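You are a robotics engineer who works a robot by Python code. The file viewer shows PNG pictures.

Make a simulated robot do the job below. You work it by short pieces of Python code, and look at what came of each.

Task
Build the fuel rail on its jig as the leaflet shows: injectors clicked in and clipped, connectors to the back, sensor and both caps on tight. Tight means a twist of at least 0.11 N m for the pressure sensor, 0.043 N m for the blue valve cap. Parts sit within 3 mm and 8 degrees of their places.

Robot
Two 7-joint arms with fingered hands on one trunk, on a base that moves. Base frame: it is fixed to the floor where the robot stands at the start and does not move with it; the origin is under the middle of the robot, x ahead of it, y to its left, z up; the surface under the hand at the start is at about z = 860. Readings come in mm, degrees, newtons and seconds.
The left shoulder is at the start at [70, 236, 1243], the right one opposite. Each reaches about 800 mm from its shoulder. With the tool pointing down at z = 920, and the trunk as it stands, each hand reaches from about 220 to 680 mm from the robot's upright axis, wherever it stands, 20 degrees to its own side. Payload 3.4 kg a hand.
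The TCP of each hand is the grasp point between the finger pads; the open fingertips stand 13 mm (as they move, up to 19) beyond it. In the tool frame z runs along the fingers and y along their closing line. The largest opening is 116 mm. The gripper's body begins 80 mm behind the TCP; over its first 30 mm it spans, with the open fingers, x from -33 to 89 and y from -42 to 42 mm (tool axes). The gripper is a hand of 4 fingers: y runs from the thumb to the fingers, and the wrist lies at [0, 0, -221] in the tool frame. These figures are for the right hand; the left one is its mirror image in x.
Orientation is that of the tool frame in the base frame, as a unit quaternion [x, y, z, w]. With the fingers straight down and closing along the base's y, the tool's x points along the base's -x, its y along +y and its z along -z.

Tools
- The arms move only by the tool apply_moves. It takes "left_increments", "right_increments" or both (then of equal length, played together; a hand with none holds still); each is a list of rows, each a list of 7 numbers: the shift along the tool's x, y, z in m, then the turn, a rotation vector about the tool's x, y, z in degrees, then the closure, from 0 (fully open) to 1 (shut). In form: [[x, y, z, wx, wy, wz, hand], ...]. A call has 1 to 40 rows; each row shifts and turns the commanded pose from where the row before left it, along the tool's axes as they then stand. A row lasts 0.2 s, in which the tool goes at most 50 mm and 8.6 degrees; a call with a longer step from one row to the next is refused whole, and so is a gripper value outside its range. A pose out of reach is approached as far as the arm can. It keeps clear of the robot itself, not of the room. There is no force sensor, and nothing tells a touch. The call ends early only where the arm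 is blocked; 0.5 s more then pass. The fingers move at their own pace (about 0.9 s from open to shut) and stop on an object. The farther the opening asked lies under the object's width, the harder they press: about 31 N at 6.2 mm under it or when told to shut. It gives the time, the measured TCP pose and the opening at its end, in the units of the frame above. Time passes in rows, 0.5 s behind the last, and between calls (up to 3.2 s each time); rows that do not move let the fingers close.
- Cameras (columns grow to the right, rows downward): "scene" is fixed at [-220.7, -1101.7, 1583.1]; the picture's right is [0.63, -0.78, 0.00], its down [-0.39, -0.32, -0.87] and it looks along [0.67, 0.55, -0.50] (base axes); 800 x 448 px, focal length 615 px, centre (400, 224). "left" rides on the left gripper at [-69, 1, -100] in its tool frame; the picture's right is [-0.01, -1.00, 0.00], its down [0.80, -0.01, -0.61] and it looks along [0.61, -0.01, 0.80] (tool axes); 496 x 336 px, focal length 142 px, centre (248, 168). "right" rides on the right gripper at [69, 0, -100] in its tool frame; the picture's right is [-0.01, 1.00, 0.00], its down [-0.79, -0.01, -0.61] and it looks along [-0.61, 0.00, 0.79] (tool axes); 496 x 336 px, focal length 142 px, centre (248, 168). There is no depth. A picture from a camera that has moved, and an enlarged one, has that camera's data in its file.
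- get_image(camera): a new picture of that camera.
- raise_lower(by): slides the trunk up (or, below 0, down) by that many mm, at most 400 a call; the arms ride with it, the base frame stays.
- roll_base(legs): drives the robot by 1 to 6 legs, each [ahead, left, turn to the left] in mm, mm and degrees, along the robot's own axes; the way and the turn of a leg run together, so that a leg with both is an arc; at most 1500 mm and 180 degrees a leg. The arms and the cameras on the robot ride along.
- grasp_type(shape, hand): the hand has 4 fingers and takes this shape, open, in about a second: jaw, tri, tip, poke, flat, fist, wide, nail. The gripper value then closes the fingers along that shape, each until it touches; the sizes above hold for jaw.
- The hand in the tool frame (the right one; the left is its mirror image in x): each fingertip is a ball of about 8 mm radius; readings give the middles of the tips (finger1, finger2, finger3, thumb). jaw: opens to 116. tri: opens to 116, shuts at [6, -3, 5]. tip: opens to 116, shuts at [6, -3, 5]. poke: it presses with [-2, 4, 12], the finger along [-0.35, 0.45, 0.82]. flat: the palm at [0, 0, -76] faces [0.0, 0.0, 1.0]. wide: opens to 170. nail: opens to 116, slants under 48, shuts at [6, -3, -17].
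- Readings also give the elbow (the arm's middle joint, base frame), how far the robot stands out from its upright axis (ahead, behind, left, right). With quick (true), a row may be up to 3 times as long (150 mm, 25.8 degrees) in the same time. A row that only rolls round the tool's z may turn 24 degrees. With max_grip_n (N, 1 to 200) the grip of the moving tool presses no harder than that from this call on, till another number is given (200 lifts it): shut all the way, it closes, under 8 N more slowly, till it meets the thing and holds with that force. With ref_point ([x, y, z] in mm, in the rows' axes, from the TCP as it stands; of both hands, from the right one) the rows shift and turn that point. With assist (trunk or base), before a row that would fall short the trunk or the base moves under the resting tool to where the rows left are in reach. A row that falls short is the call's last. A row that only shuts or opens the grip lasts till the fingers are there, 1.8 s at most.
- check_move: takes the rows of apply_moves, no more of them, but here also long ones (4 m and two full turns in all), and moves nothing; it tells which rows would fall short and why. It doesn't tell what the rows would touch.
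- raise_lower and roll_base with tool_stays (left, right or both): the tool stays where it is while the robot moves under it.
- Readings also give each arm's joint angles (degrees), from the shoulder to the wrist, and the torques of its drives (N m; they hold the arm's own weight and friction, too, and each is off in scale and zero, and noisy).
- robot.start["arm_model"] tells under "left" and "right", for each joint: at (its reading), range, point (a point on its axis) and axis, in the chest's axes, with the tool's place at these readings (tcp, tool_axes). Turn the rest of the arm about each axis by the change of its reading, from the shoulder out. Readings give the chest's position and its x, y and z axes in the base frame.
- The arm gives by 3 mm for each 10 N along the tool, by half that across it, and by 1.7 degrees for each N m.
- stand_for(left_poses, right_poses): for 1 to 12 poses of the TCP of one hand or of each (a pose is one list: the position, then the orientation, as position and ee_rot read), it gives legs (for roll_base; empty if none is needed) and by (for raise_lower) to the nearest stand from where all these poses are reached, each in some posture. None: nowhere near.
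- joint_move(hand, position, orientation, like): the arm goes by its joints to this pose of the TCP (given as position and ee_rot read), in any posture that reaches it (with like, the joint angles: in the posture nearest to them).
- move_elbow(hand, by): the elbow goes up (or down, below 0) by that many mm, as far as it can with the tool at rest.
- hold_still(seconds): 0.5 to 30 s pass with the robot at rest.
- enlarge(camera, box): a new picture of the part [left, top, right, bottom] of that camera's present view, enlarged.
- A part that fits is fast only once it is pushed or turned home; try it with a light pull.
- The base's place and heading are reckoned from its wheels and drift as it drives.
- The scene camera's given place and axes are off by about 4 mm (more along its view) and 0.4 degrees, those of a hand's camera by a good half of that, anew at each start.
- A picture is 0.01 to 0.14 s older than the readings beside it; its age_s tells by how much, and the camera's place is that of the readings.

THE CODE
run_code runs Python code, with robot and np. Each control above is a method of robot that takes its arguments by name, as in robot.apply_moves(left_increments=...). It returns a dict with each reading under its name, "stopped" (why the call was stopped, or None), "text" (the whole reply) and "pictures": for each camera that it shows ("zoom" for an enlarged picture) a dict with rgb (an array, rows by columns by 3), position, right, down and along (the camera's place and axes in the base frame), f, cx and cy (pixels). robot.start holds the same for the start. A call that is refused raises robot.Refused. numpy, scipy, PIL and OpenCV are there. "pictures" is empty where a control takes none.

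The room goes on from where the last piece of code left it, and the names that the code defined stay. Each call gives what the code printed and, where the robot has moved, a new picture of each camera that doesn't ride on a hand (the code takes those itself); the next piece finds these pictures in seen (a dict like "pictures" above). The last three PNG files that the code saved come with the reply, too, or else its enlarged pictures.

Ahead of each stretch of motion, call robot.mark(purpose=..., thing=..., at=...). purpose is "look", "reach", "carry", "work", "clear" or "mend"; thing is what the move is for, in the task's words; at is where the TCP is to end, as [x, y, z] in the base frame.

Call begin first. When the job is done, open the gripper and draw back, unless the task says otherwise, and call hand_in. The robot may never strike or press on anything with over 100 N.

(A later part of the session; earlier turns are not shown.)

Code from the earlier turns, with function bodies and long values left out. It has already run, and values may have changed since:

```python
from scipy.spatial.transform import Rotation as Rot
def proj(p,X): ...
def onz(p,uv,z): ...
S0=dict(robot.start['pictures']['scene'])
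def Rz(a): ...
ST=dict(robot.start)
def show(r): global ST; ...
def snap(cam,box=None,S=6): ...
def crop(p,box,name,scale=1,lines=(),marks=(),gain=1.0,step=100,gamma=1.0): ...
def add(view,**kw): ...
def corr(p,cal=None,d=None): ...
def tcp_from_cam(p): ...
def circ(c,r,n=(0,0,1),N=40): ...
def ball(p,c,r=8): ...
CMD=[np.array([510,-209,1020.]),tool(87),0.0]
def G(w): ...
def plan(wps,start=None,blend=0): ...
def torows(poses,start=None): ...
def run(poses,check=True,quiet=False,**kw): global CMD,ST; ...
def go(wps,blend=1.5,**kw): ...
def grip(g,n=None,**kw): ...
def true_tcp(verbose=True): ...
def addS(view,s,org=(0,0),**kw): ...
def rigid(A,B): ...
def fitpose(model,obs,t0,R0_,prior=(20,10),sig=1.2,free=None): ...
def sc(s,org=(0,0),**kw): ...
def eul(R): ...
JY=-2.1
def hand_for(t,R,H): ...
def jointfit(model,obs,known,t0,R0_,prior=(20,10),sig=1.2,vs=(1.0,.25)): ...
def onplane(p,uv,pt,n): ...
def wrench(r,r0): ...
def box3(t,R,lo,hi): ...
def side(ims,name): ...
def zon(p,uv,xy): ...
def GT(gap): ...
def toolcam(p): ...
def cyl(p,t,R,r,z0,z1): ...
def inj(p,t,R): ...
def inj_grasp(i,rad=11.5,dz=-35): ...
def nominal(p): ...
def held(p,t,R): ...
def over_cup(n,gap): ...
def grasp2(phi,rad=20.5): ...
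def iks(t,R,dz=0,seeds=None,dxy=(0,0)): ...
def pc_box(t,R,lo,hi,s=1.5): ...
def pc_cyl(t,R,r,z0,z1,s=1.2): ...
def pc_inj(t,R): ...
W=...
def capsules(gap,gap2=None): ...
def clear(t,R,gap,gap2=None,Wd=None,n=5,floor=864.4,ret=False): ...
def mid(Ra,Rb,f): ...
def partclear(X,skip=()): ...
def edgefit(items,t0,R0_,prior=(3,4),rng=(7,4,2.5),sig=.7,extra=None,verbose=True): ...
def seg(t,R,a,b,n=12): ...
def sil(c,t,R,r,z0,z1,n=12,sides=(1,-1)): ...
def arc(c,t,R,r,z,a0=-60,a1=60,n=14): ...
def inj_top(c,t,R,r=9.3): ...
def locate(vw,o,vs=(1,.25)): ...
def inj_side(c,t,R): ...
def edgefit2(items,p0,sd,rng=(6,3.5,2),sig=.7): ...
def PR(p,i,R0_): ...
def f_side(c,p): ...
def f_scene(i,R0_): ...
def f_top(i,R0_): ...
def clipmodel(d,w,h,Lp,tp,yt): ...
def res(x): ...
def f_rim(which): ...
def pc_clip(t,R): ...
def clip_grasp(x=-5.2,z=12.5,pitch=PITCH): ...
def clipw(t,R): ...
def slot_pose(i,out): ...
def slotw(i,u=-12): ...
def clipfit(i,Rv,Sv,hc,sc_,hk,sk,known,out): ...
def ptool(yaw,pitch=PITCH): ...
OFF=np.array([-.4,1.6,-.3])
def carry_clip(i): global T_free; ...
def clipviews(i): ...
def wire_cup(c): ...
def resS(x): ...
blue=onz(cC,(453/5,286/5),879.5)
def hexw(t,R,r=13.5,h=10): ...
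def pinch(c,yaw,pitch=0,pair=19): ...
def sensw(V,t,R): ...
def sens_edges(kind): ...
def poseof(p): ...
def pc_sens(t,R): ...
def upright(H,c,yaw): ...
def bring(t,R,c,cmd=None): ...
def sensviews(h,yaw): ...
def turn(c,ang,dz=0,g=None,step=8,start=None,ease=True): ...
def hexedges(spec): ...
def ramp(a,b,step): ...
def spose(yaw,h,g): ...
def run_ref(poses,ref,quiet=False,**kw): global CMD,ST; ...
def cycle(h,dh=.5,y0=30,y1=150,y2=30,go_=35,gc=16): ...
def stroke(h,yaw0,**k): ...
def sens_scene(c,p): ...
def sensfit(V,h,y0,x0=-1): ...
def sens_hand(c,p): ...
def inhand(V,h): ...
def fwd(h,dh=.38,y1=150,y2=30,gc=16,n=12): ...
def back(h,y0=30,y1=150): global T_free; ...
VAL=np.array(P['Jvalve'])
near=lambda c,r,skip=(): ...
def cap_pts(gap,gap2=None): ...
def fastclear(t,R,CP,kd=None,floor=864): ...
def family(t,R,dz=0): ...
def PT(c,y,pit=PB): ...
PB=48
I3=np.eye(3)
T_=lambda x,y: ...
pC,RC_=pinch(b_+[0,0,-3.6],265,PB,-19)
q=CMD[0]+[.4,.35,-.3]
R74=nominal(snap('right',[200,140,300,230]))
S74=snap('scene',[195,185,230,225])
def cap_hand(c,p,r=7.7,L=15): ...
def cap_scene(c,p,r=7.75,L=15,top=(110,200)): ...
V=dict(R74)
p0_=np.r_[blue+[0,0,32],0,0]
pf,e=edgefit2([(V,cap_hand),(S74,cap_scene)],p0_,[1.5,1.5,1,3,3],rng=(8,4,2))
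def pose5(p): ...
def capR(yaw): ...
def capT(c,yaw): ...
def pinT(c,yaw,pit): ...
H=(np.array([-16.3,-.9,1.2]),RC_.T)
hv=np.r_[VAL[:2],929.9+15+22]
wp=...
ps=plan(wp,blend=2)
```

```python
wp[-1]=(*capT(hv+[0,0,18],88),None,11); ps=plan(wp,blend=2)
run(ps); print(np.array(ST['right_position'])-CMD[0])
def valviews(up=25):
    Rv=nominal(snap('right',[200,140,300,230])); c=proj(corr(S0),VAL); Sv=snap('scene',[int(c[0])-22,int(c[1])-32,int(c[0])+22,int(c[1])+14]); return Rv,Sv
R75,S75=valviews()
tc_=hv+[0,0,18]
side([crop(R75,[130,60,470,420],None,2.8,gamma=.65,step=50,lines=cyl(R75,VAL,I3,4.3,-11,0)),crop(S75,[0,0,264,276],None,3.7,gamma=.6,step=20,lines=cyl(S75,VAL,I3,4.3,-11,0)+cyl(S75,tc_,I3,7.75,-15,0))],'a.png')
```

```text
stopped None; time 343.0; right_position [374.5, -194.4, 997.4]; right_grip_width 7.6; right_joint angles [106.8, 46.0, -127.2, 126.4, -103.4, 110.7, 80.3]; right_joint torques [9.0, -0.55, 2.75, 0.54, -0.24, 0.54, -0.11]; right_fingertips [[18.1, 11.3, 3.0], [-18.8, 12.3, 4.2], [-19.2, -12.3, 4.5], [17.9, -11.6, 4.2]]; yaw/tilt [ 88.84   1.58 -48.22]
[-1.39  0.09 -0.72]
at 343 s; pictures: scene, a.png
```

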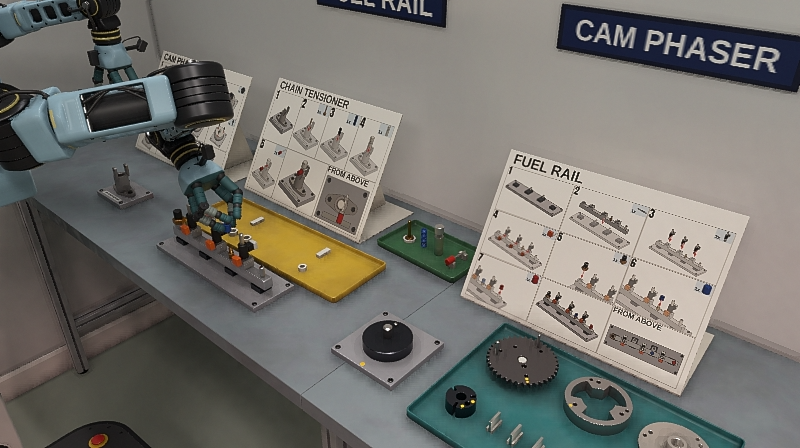

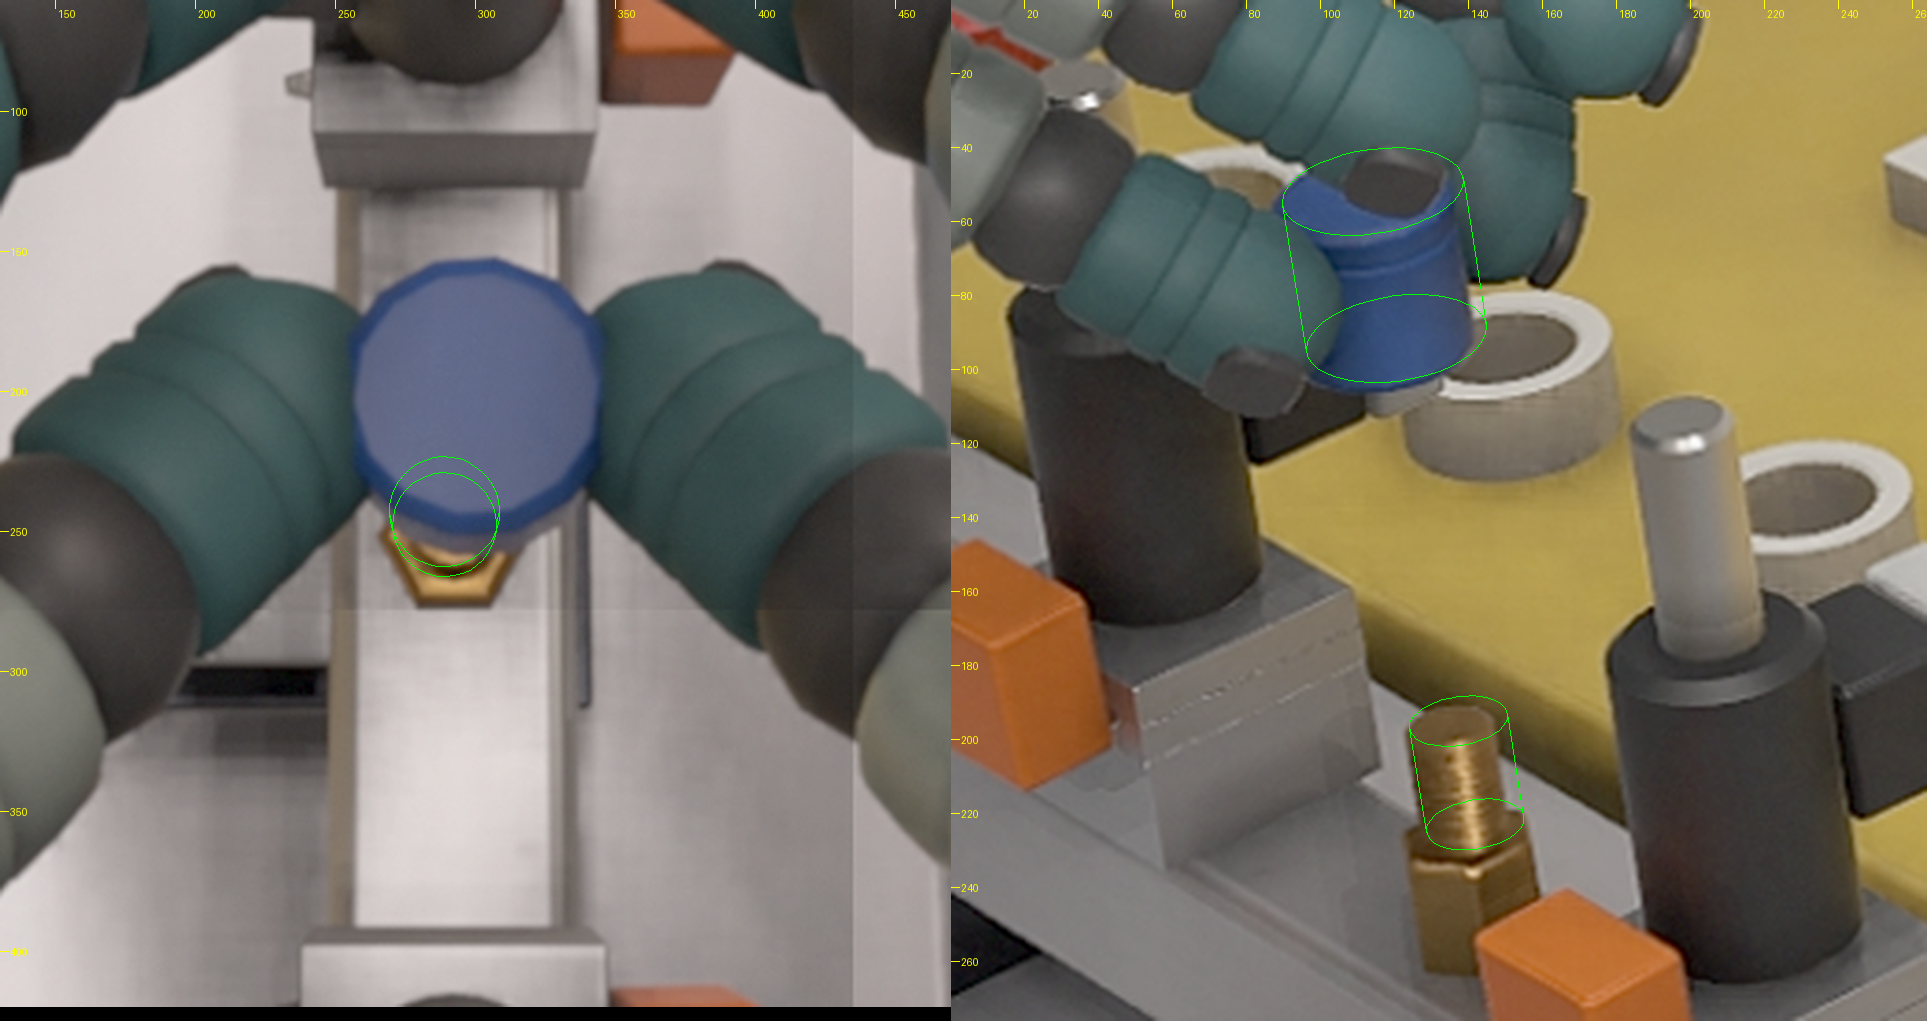

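```python
side([crop(R75,[230,140,370,290],None,6.4,gamma=.65,step=10),crop(S75,[70,30,190,270],None,5,gamma=.6,step=10)],'a.png')
```

```text
at 343 s; pictures: a.png
```

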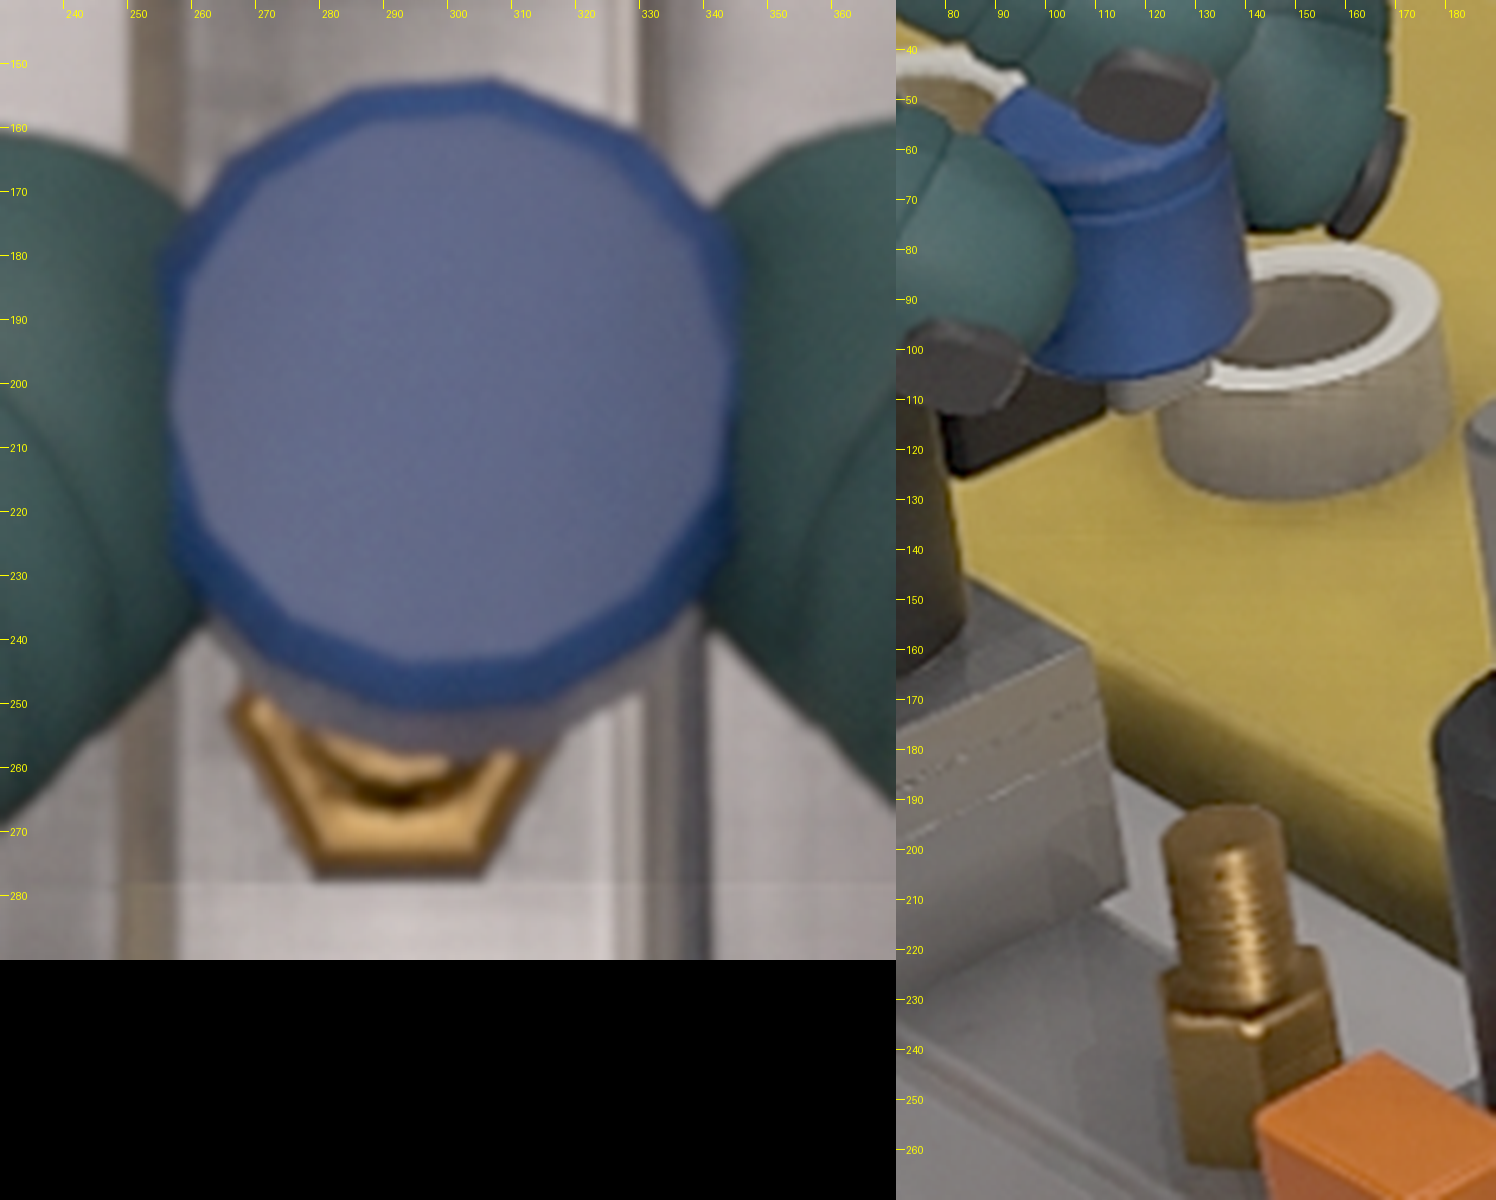

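```python
def valve_scene(c,v): 
    t=np.r_[v[:2],929.9]; return sil(c,t,I3,3.95,-5.5,-1)+[arc(c,t,I3,3.8,0,120,240)]
def valve_hand(c,v,d):
    t=np.r_[v[:2],0]-d; hc=lambda j,z:np.array([6.6*np.cos(np.radians(60*j)),6.6*np.sin(np.radians(60*j)),z]); R=Rz(JY)
    return [seg(t,R,.8*hc(1,906.2)+.2*hc(2,906.2),.2*hc(1,906.2)+.8*hc(2,906.2)),seg(t,R,.8*hc(0,918)+.2*hc(1,918),.3*hc(0,918)+.7*hc(1,918)),seg(t,R,.8*hc(2,918)+.2*hc(3,918),.45*hc(2,918)+.55*hc(3,918)),arc(c,t,I3,3.95,929.7,-35,20)]
def cap_hand2(c,p,d,r=7.65,L=15):
    t,R=pose5(p); t=t-d
    return [arc(c,t,R,r,-.9,135,225),arc(c,t,R,r,-.9,-35,35),arc(c,t,R,r-1,0,0,345,24),arc(c,t,R,r,-L,-35,35)]
def cap_scene2(c,p,r=7.7,L=15):
    t,R=pose5(p); return sil(c,t,R,r,-L+1,-4,sides=(1,))+[arc(c,t,R,r,-L,-40,70),arc(c,t,R,r,-.9,-20,50)]
def fH(c,p): return cap_hand2(c,p[:5],p[7:10])+valve_hand(c,p[5:7],p[7:10])
def fS(c,p): return cap_scene2(c,p[:5])+valve_scene(c,p[5:7])
V=dict(R75); c=corr(V); t0=onz(c,(300.5,201),tc_[2]); v0=onz(c,(292,244),929.9); v1=onz(corr(S75),(135.5,197.5),929.9); print(t0,v0,v1)
d0=v1-v0
p0_=np.r_[t0+d0,0,0,v1[:2],d0]
pf,e=edgefit2([(V,fH),(S75,fS)],p0_,[1.5,1.5,1.5,3,3,.7,.5,1.5,1.5,1.],rng=(3.5,2.5,2)); print(pf,e)
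side([crop(V,[230,140,370,290],None,6.4,gamma=.65,step=10,lines=fH(c,pf)),crop(S75,[70,30,190,270],None,5,gamma=.6,step=10,lines=fS(corr(S75),pf))],'a.png')
t_,R_=pose5(pf); print('bottom centre',t_-15*R_[:,2],'valve',pf[5:7])
```

```text
[ 374.82 -183.97  984.9 ] [ 376.08 -182.65  929.9 ] [ 375.44 -183.65  929.9 ]
  resid [-0.1, -0.3, 0.4, -0.8, -0.3, -0.1, -0.0, 0.4]
  resid [-0.1, -0.2, 0.1, 0.2, -0.1, -0.1]
[ 374.49 -184.54  983.89    0.98   -0.2   375.54 -183.2    -0.43   -0.94   -4.13] [0.13 0.17 0.15 0.37 0.53 0.12 0.17 0.12 0.17 0.46]
bottom centre [ 374.54 -184.28  968.89] valve [ 375.54 -183.2 ]
at 343 s; pictures: a.png
```

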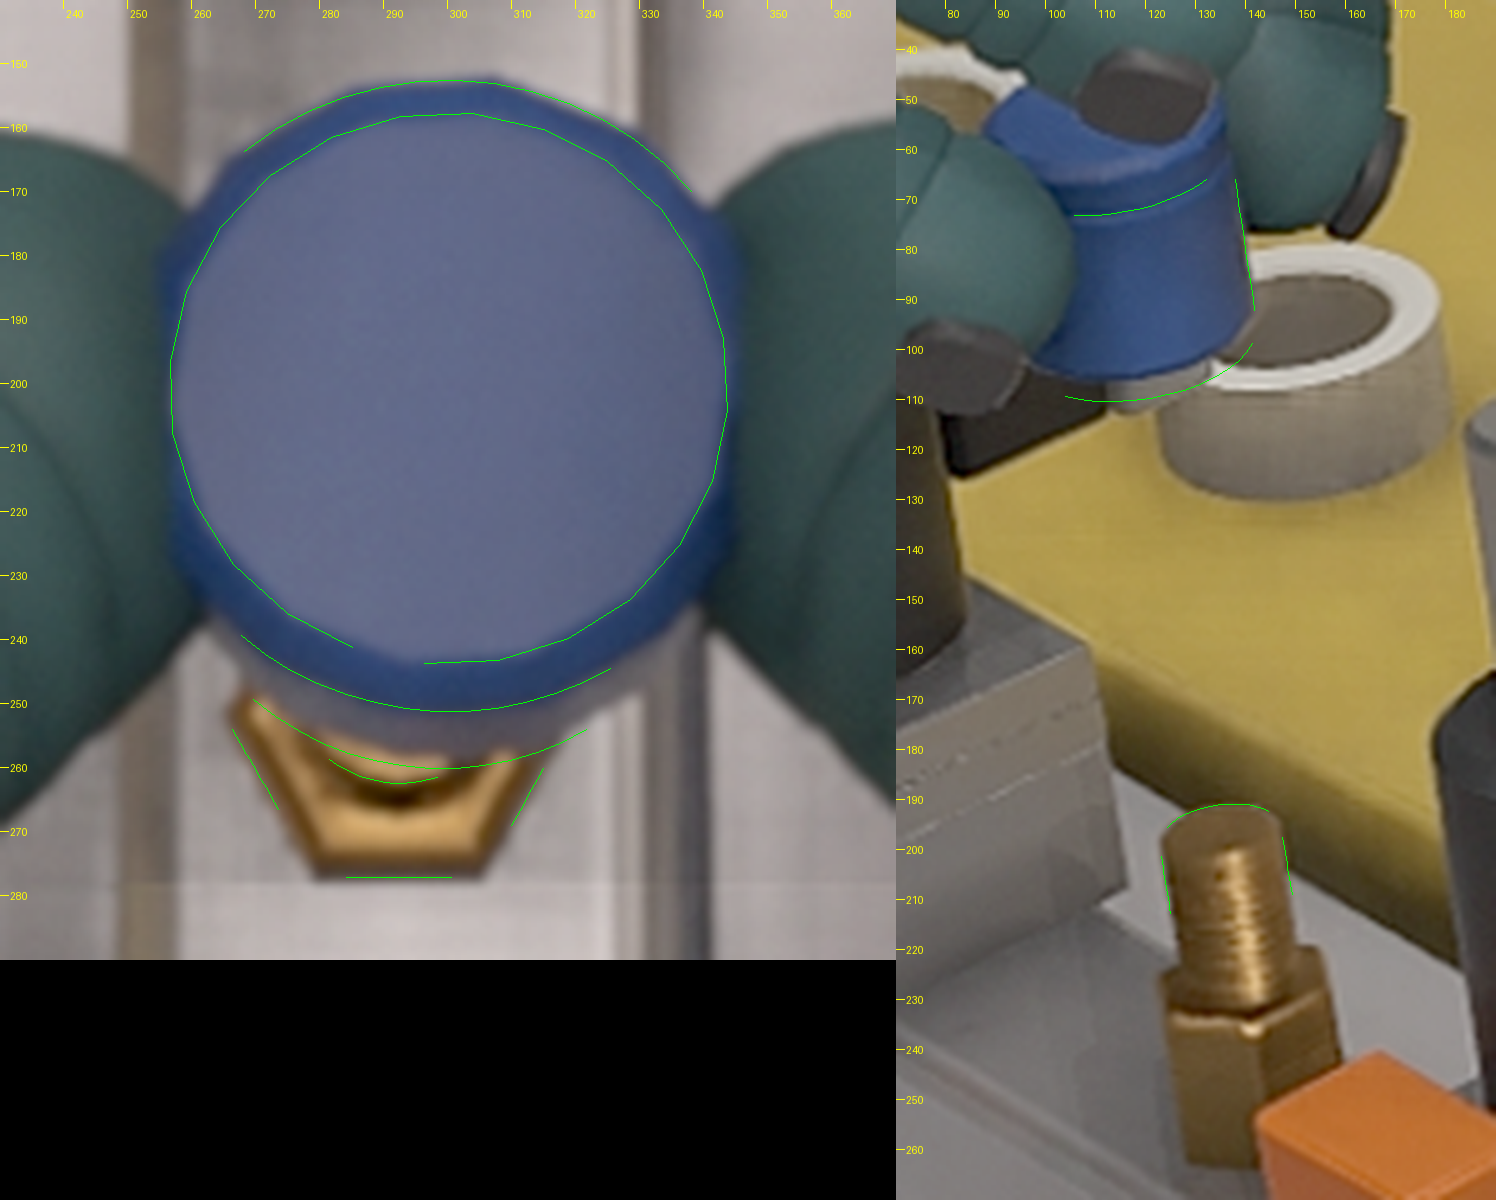

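```python
def fH(c,p): return cap_hand2(c,p[:5],p[7:10],p[10])+valve_hand(c,p[5:7],p[7:10])
def fS(c,p): return cap_scene2(c,p[:5],p[10])+valve_scene(c,p[5:7])
p0_=np.r_[374.4,-184.4,985.8,0.5,0,375.5,-183.3,-.5,-.7,0,7.75]
pf,e=edgefit2([(V,fH),(S75,fS)],p0_,[1.5,1.5,1,3,3,.7,.5,1.5,1.5,.4,.2],rng=(3,2.5,2)); print(pf,e)
side([crop(V,[230,140,370,290],None,6.4,gamma=.65,step=10,lines=fH(c,pf)),crop(S75,[70,30,190,270],None,5,gamma=.6,step=10,lines=fS(corr(S75),pf))],'a.png')
t_,R_=pose5(pf); print('bottom centre',t_-15*R_[:,2],'valve',pf[5:7]); tp,tR=tcp_from_cam(V); print(tR.T@(t_-tp-pf[7:10]))
```

```text
resid [-0.1, -0.2, 0.4, -0.7, -0.3, -0.3, -0.1, 0.7]
  resid [-0.1, -1.8, 0.3, 0.2, -0.1, 0.0]
[ 374.56 -184.45  986.35    1.24   -0.39  375.6  -183.12   -0.33   -0.62   -0.13    7.76] [0.12 0.16 0.14 0.33 0.54 0.11 0.16 0.12 0.17 0.43 0.03]
bottom centre [ 374.66 -184.13  971.35] valve [ 375.6  -183.12]
[-14.62   0.23   0.1 ]
at 343 s; pictures: a.png
```

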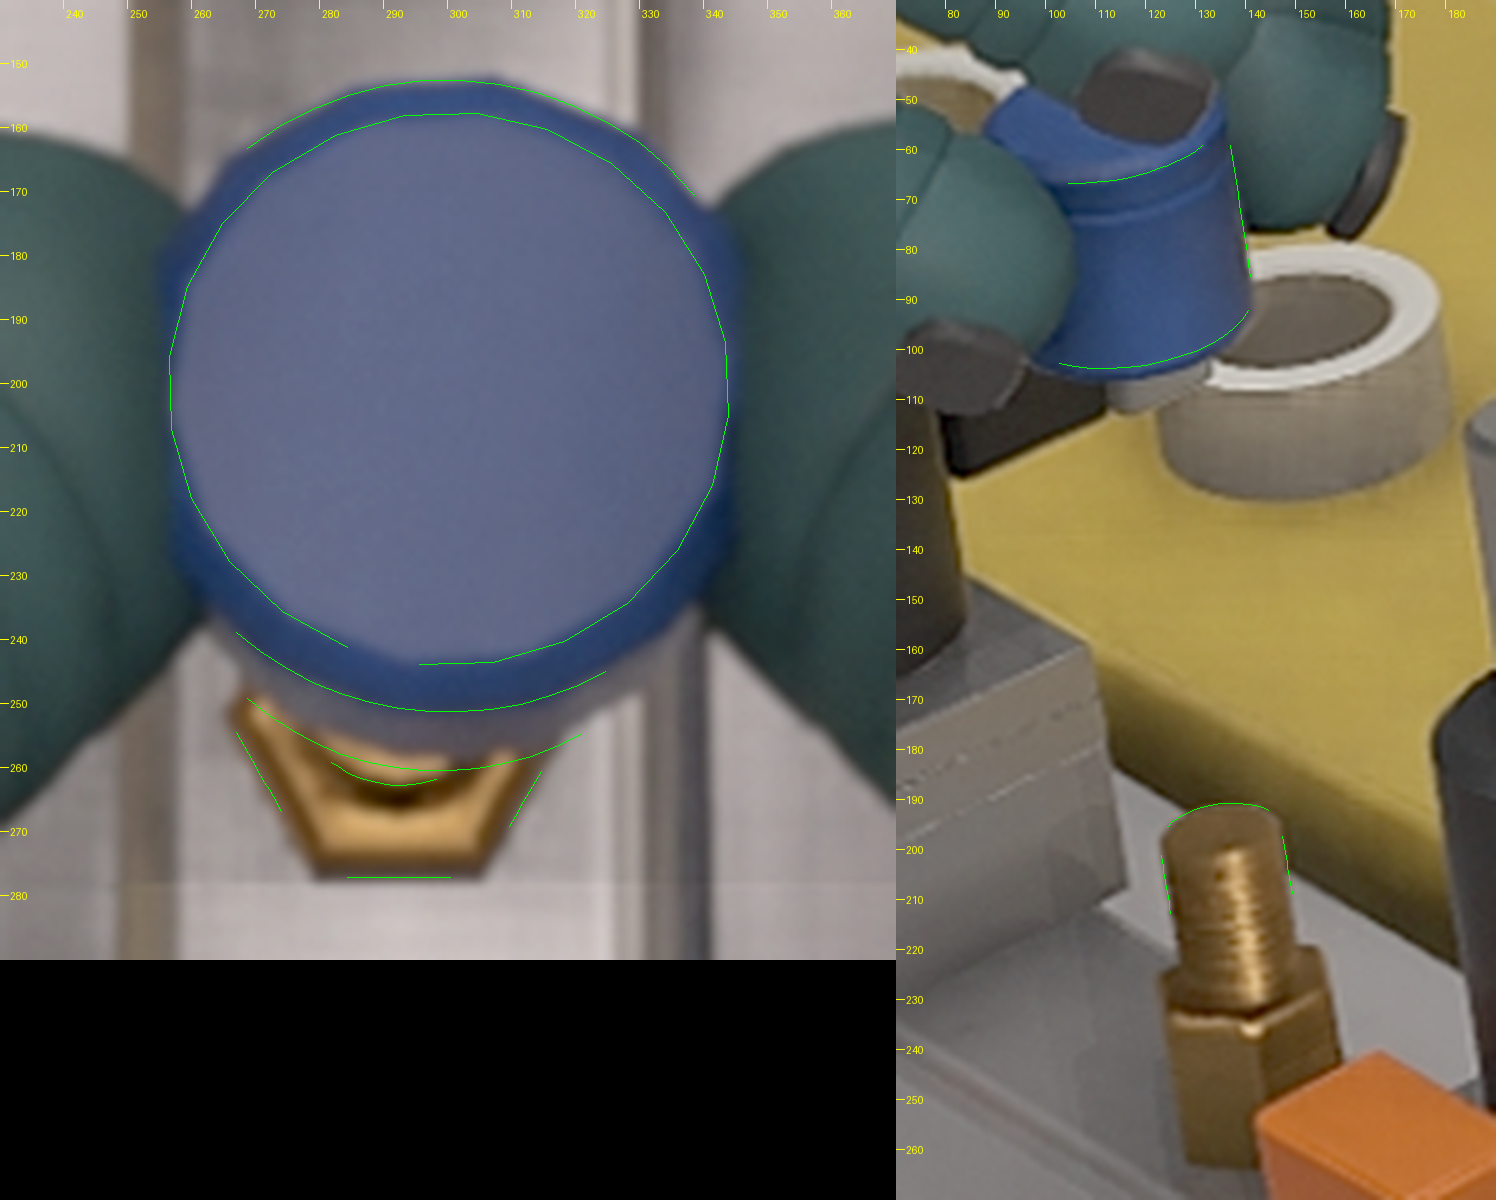

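```python
LB=15.7; VV=np.array([375.6,-183.15,929.9])
t_,R_=pose5(np.r_[374.5,-184.45,986.3,.8,-.3])
pB,RBo=bring(t_,R_,VV+[0,0,LB+2]); print(pB-CMD[0]); print(clear(pB+OFF+[0,-.6,0],RBo,7,9,n=4))
go([(pB+[0,0,22],RBo,None,10),(pB+[0,0,4],RBo,None,8),(pB,RBo,None,3)],blend=1); T_free=ST['right_joint torques']
R76,S76=valviews(); tc_=VV+[0,0,LB+2]
side([crop(R76,[130,0,470,420],None,2.4,gamma=.65,step=50),crop(S76,[40,60,264,276],None,4.6,gamma=.6,step=20,lines=cyl(S76,VV,I3,3.95,-11,0)+cyl(S76,tc_,I3,7.75,-LB,0))],'a.png')
```

```text
[  1.16   1.47 -38.57]
[(6.0, 'f3tip', 'valve'), (6.1, 'f2tip', 'valve'), (7.6, 'f3mid', 'inj2'), (10.3, 'f1tip', 'inj3')]
stopped None; time 344.8; right_position [375.6, -192.1, 959.8]; right_grip_width 7.7; right_joint angles [101.0, 42.6, -129.1, 122.4, -106.9, 107.7, 82.8]; right_joint torques [9.25, -1.05, 2.51, 0.45, -0.23, 0.53, -0.07]; right_fingertips [[18.1, 11.3, 3.0], [-18.4, 11.3, 4.4], [-19.2, -12.3, 4.5], [17.9, -11.6, 4.2]]; yaw/tilt [ 89.03   1.6  -48.87]
at 345 s; pictures: scene, a.png
```

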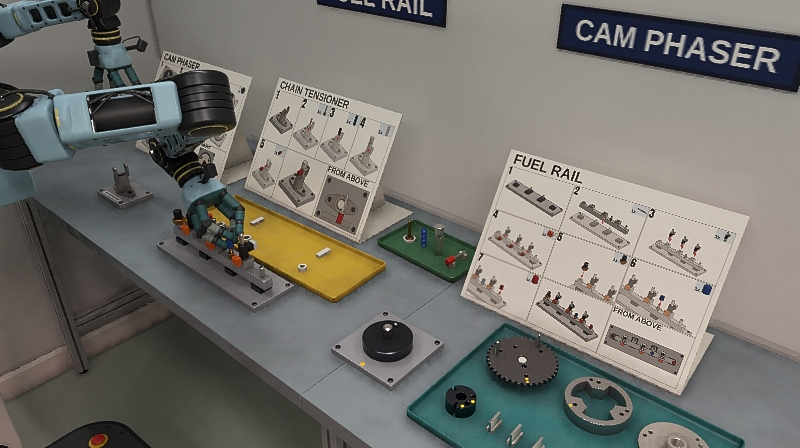

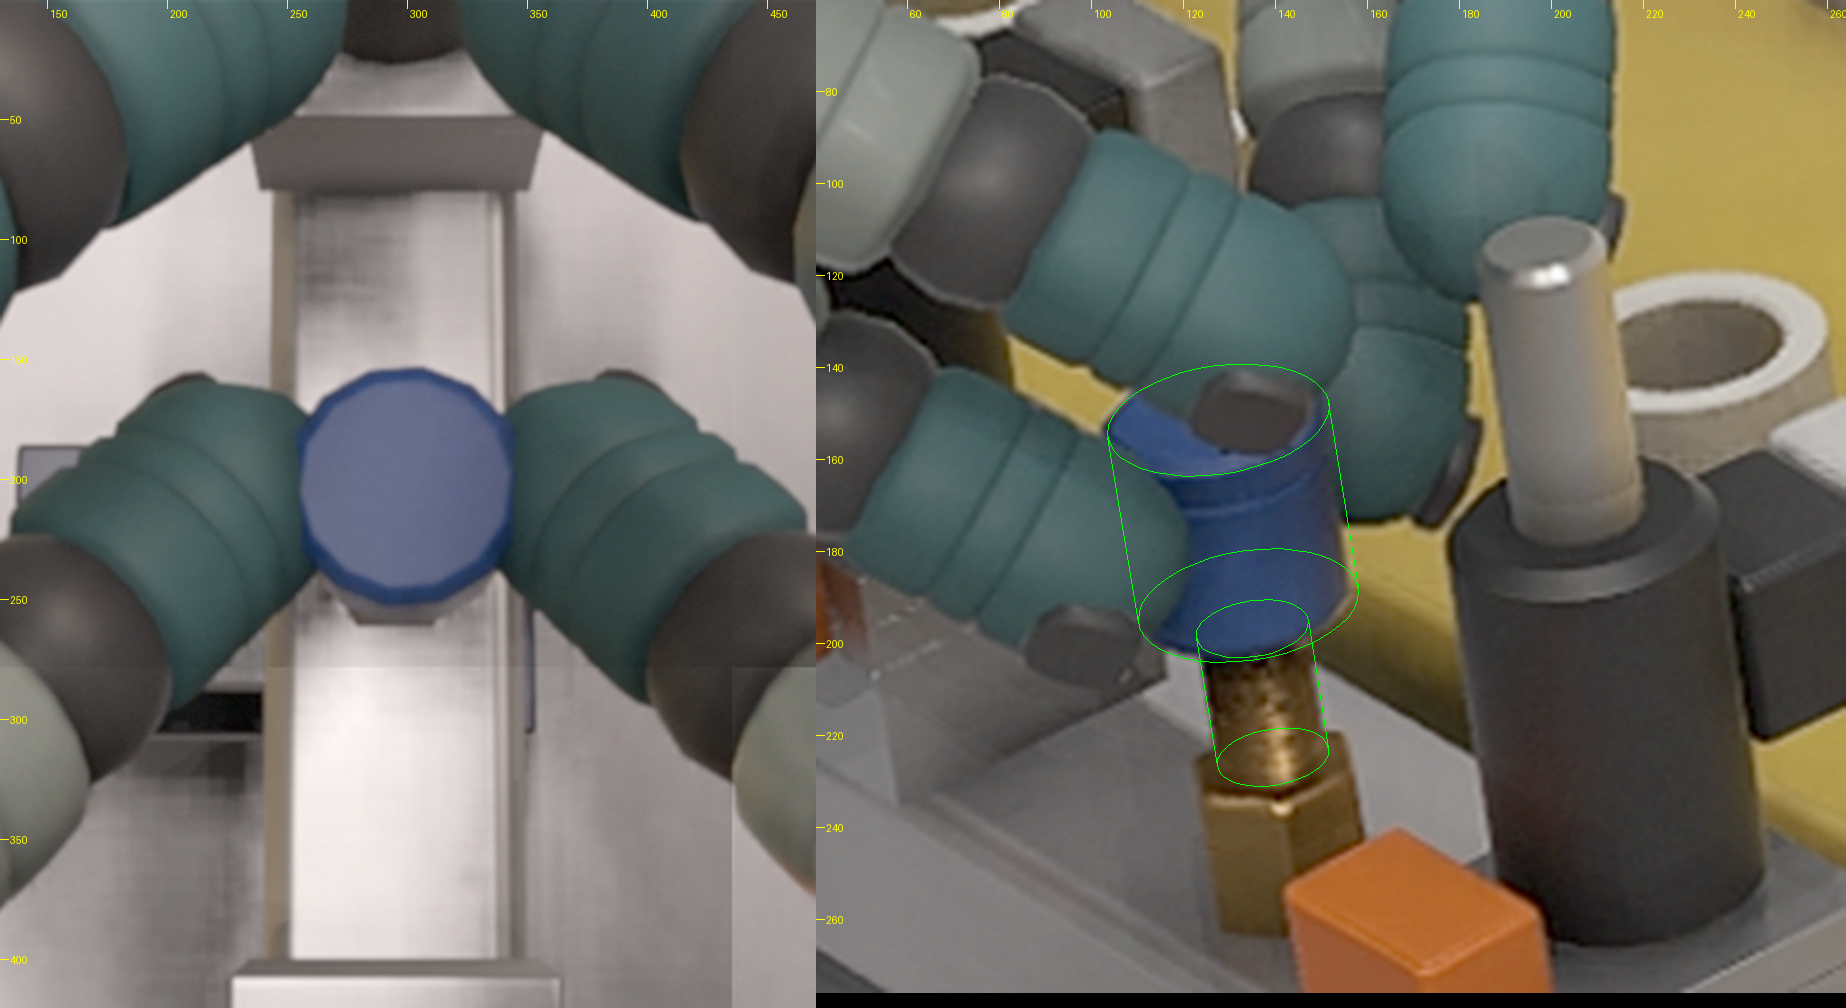

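```python
def valve_hand2(c,v,d):
    t=np.r_[v[:2],0]-d; R=Rz(JY); return [seg(t,R,[-2.5,5.72,906.2],[2.5,5.72,906.2]),seg(t,R,[-10,-32.3,926.2],[10,-32.3,926.2]),seg(t,R,[-10,32.3,926.2],[10,32.3,926.2]),seg(t,R,[-12,-32.5,910],[-12,-32.5,923]),seg(t,R,[12,-32.5,910],[12,-32.5,923]),seg(t,R,[-12,33,926],[-12,36,926]),seg(t,R,[12,33,926],[12,36,926])]
def fH(c,p): return cap_hand2(c,p[:5],p[7:10],7.76,LB)+valve_hand2(c,p[5:7],p[7:10])
def fS(c,p): return cap_scene2(c,p[:5],7.76,LB)+sil(c,np.r_[p[5:7],929.9],I3,3.95,-9,-5)
V=dict(R76); c=corr(V); t0=onz(c,(299.5,203),tc_[2]); d0=tc_+[-.2,.2,0]-t0; print(d0)
p0_=np.r_[tc_+[-.2,.2,.2],0,0,VV[:2],d0]
pf,e=edgefit2([(V,fH),(S76,fS)],p0_,[1.5,1.5,1,3,3,.3,.3,1.5,1.5,.4],rng=(4,2.5,2)); print(pf,e)
side([crop(V,[210,30,390,420],None,2.7,gamma=.65,step=10,lines=fH(c,pf)),crop(S76,[80,120,190,270],None,7,gamma=.6,step=10,lines=fS(corr(S76),pf))],'a.png')
t_,R_=pose5(pf); print('bottom centre',t_-LB*R_[:,2],'valve',pf[5:7])
```

```text
[-0.98 -0.94  0.  ]
  resid [0.1, -0.1, 0.3, 0.1, -0.5, 0.1, 0.9, 0.1, -1.6, -0.7, 0.2]
  resid [0.1, -0.4, 0.4, 0.4, -0.5]
[ 375.16 -182.84  948.34    0.12    0.21  375.54 -183.     -1.33   -0.66    0.23] [0.18 0.25 0.19 0.28 0.47 0.18 0.27 0.18 0.27 0.16]
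bottom centre [ 375.11 -182.81  932.64] valve [ 375.54 -183.  ]
at 345 s; pictures: a.png
```

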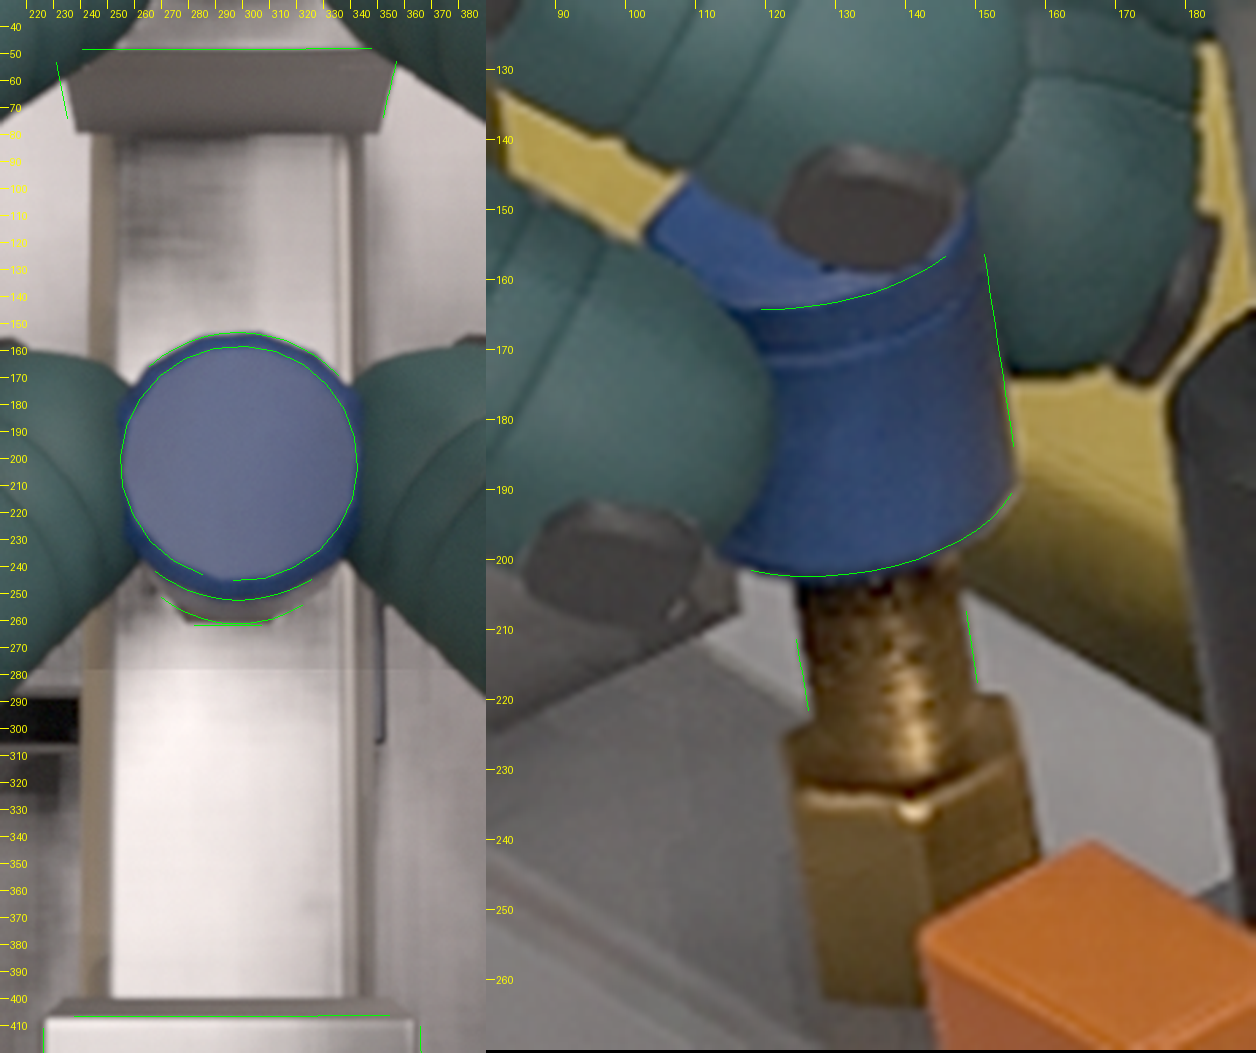

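```python
pB=CMD[0]+[.4,-.2,0]
go([(pB+[0,0,-1.5],RBo,None,1.5),(pB+[0,0,-6],RBo,None,1.5)],blend=1); print(wrench(ST,T_free))
def capfit(zt,show_=True):
    Rv,Sv=valviews(); c=corr(Rv); tc=np.r_[VV[:2],zt]; t0=onz(c,(299.5,203),zt); d0=tc-t0
    def fS(c,p): return cap_scene2(c,p[:5],7.76,LB)+[seg(np.r_[p[5:7],0],Rz(JY),[-3.3,5.72,909],[-3.3,5.72,916])]
    p,e=edgefit2([(Rv,fH),(Sv,fS)],np.r_[tc,0,0,VV[:2],d0],[1,1,1.5,3,3,.3,.3,1.5,1.5,.6],rng=(6,3,2)); print(p)
    side([crop(Rv,[160,30,440,420],None,2.7,gamma=.65,step=10,lines=fH(c,p)),crop(Sv,[80,120,190,270],None,7,gamma=.6,step=10,lines=fS(corr(Sv),p))],'a.png'); return p,Rv,Sv
pf,R77,S77=capfit(942.4)
```

```text
stopped None; time 346.3; right_position [376.1, -193.1, 954.7]; right_grip_width 7.8; right_joint angles [100.3, 42.3, -129.4, 121.8, -107.5, 107.1, 82.8]; right_joint torques [9.47, -0.25, 2.48, 0.72, -0.19, 0.58, -0.08]; right_fingertips [[18.1, 11.3, 3.0], [-18.4, 11.3, 4.4], [-19.2, -12.3, 4.5], [17.9, -11.6, 4.2]]; yaw/tilt [ 89.03   1.6  -48.87]
[-0.46 -1.4   0.67  0.27 -0.03  0.04]
  resid [-0.0, -0.0, 0.4, 0.2, -0.4, -0.0, 0.4, 0.3, -1.4, -0.8, 0.5]
  resid [0.3, -0.4, 0.6, -0.3]
[ 376.14 -183.39  943.02    0.34    0.99  375.71 -183.17   -0.34   -1.01    0.31]
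at 346 s; pictures: scene, a.png
```

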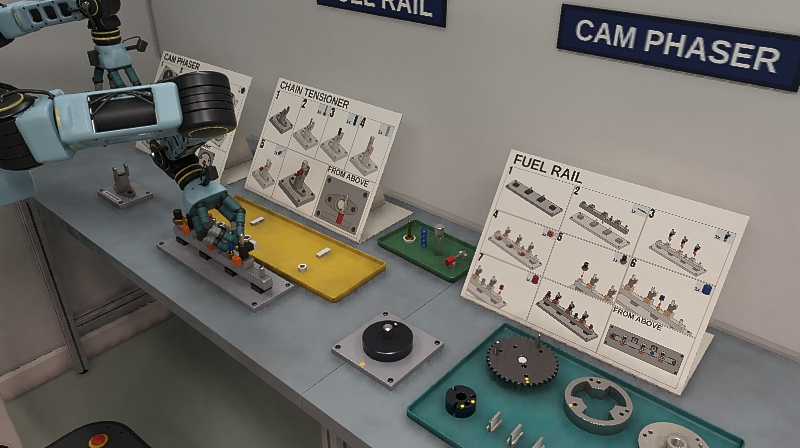

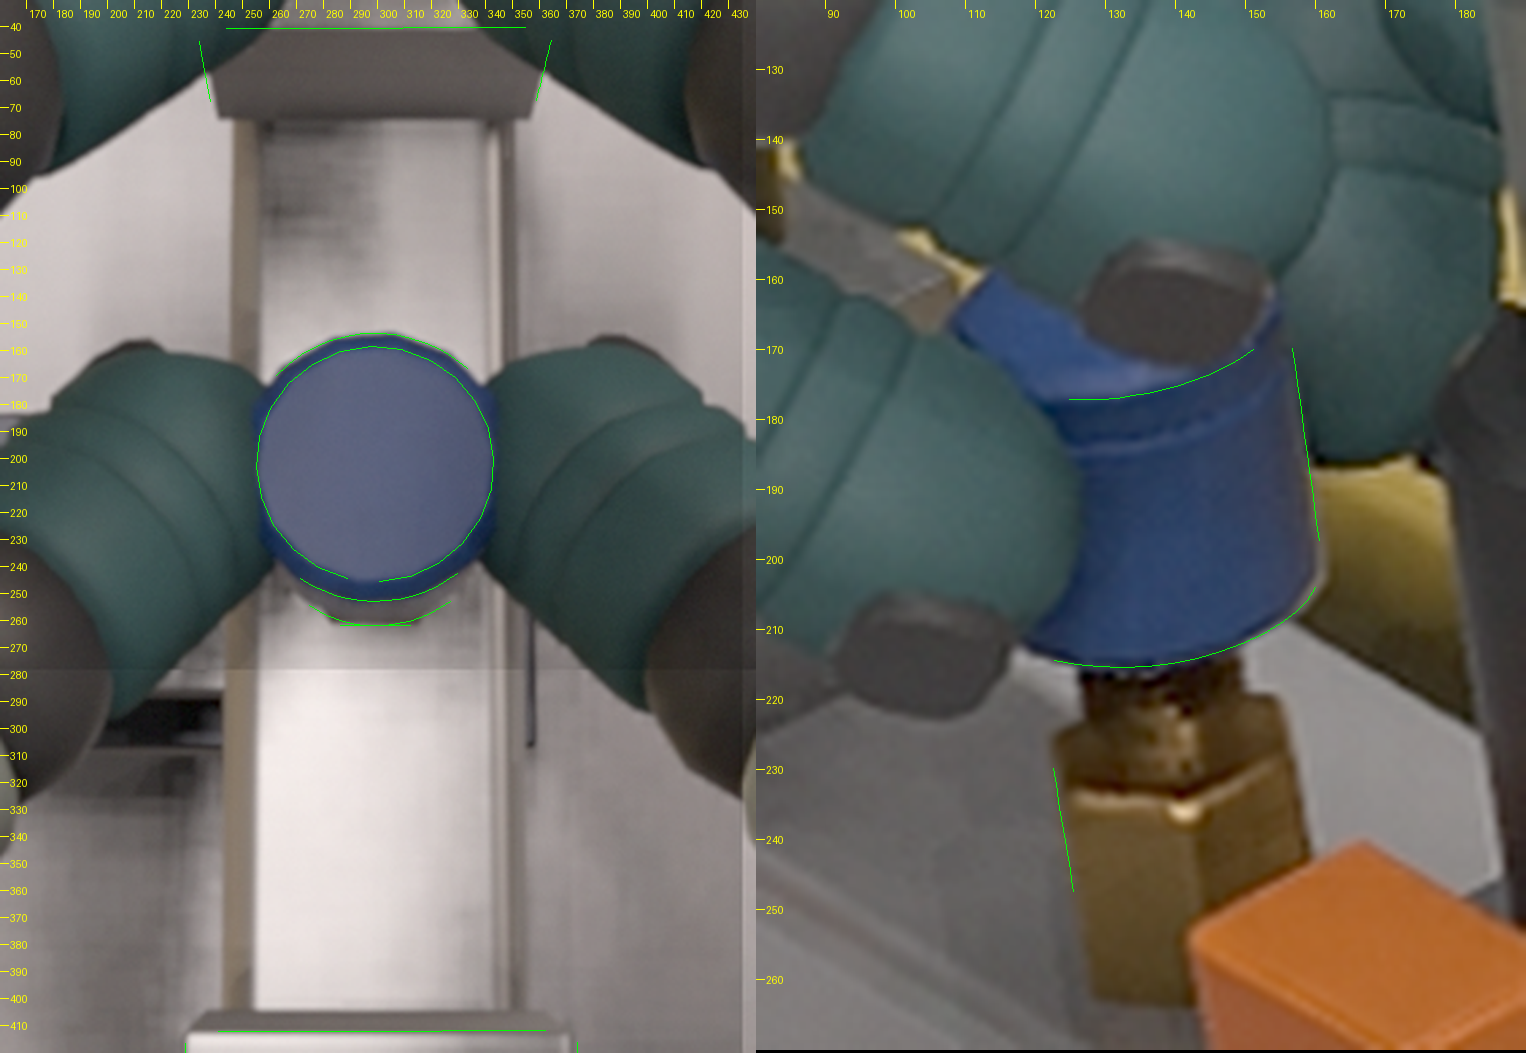

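```python
pB=CMD[0]+[-.2,.1,0]; T_free=ST['right_joint torques']
go([(pB+[0,0,-4],RBo,None,1.5)],blend=1); print(wrench(ST,T_free))
pf,R78,S78=capfit(939.5)
```

```text
stopped None; time 347.5; right_position [376.0, -192.6, 950.9]; right_grip_width 7.7; right_joint angles [99.7, 41.9, -129.5, 121.3, -107.8, 106.8, 83.1]; right_joint torques [9.38, -1.03, 2.67, 0.45, -0.19, 0.48, -0.08]; right_fingertips [[18.1, 11.3, 3.0], [-18.4, 11.3, 4.4], [-19.2, -12.3, 4.5], [17.9, -11.6, 4.2]]; yaw/tilt [ 88.93   1.55 -48.77]
[ 0.56  1.69 -0.37 -0.21  0.07 -0.07]
  resid [-0.2, -0.2, 0.2, 0.0, 0.1, -3.6, -0.1, 0.7, 0.3, 0.1, 0.2]
  resid [0.5, -0.2, 0.1, -0.6]
[ 376.46 -183.26  939.78   -1.18    1.63  375.68 -183.42   -0.72   -1.28    1.31]
at 348 s; pictures: scene, a.png
```

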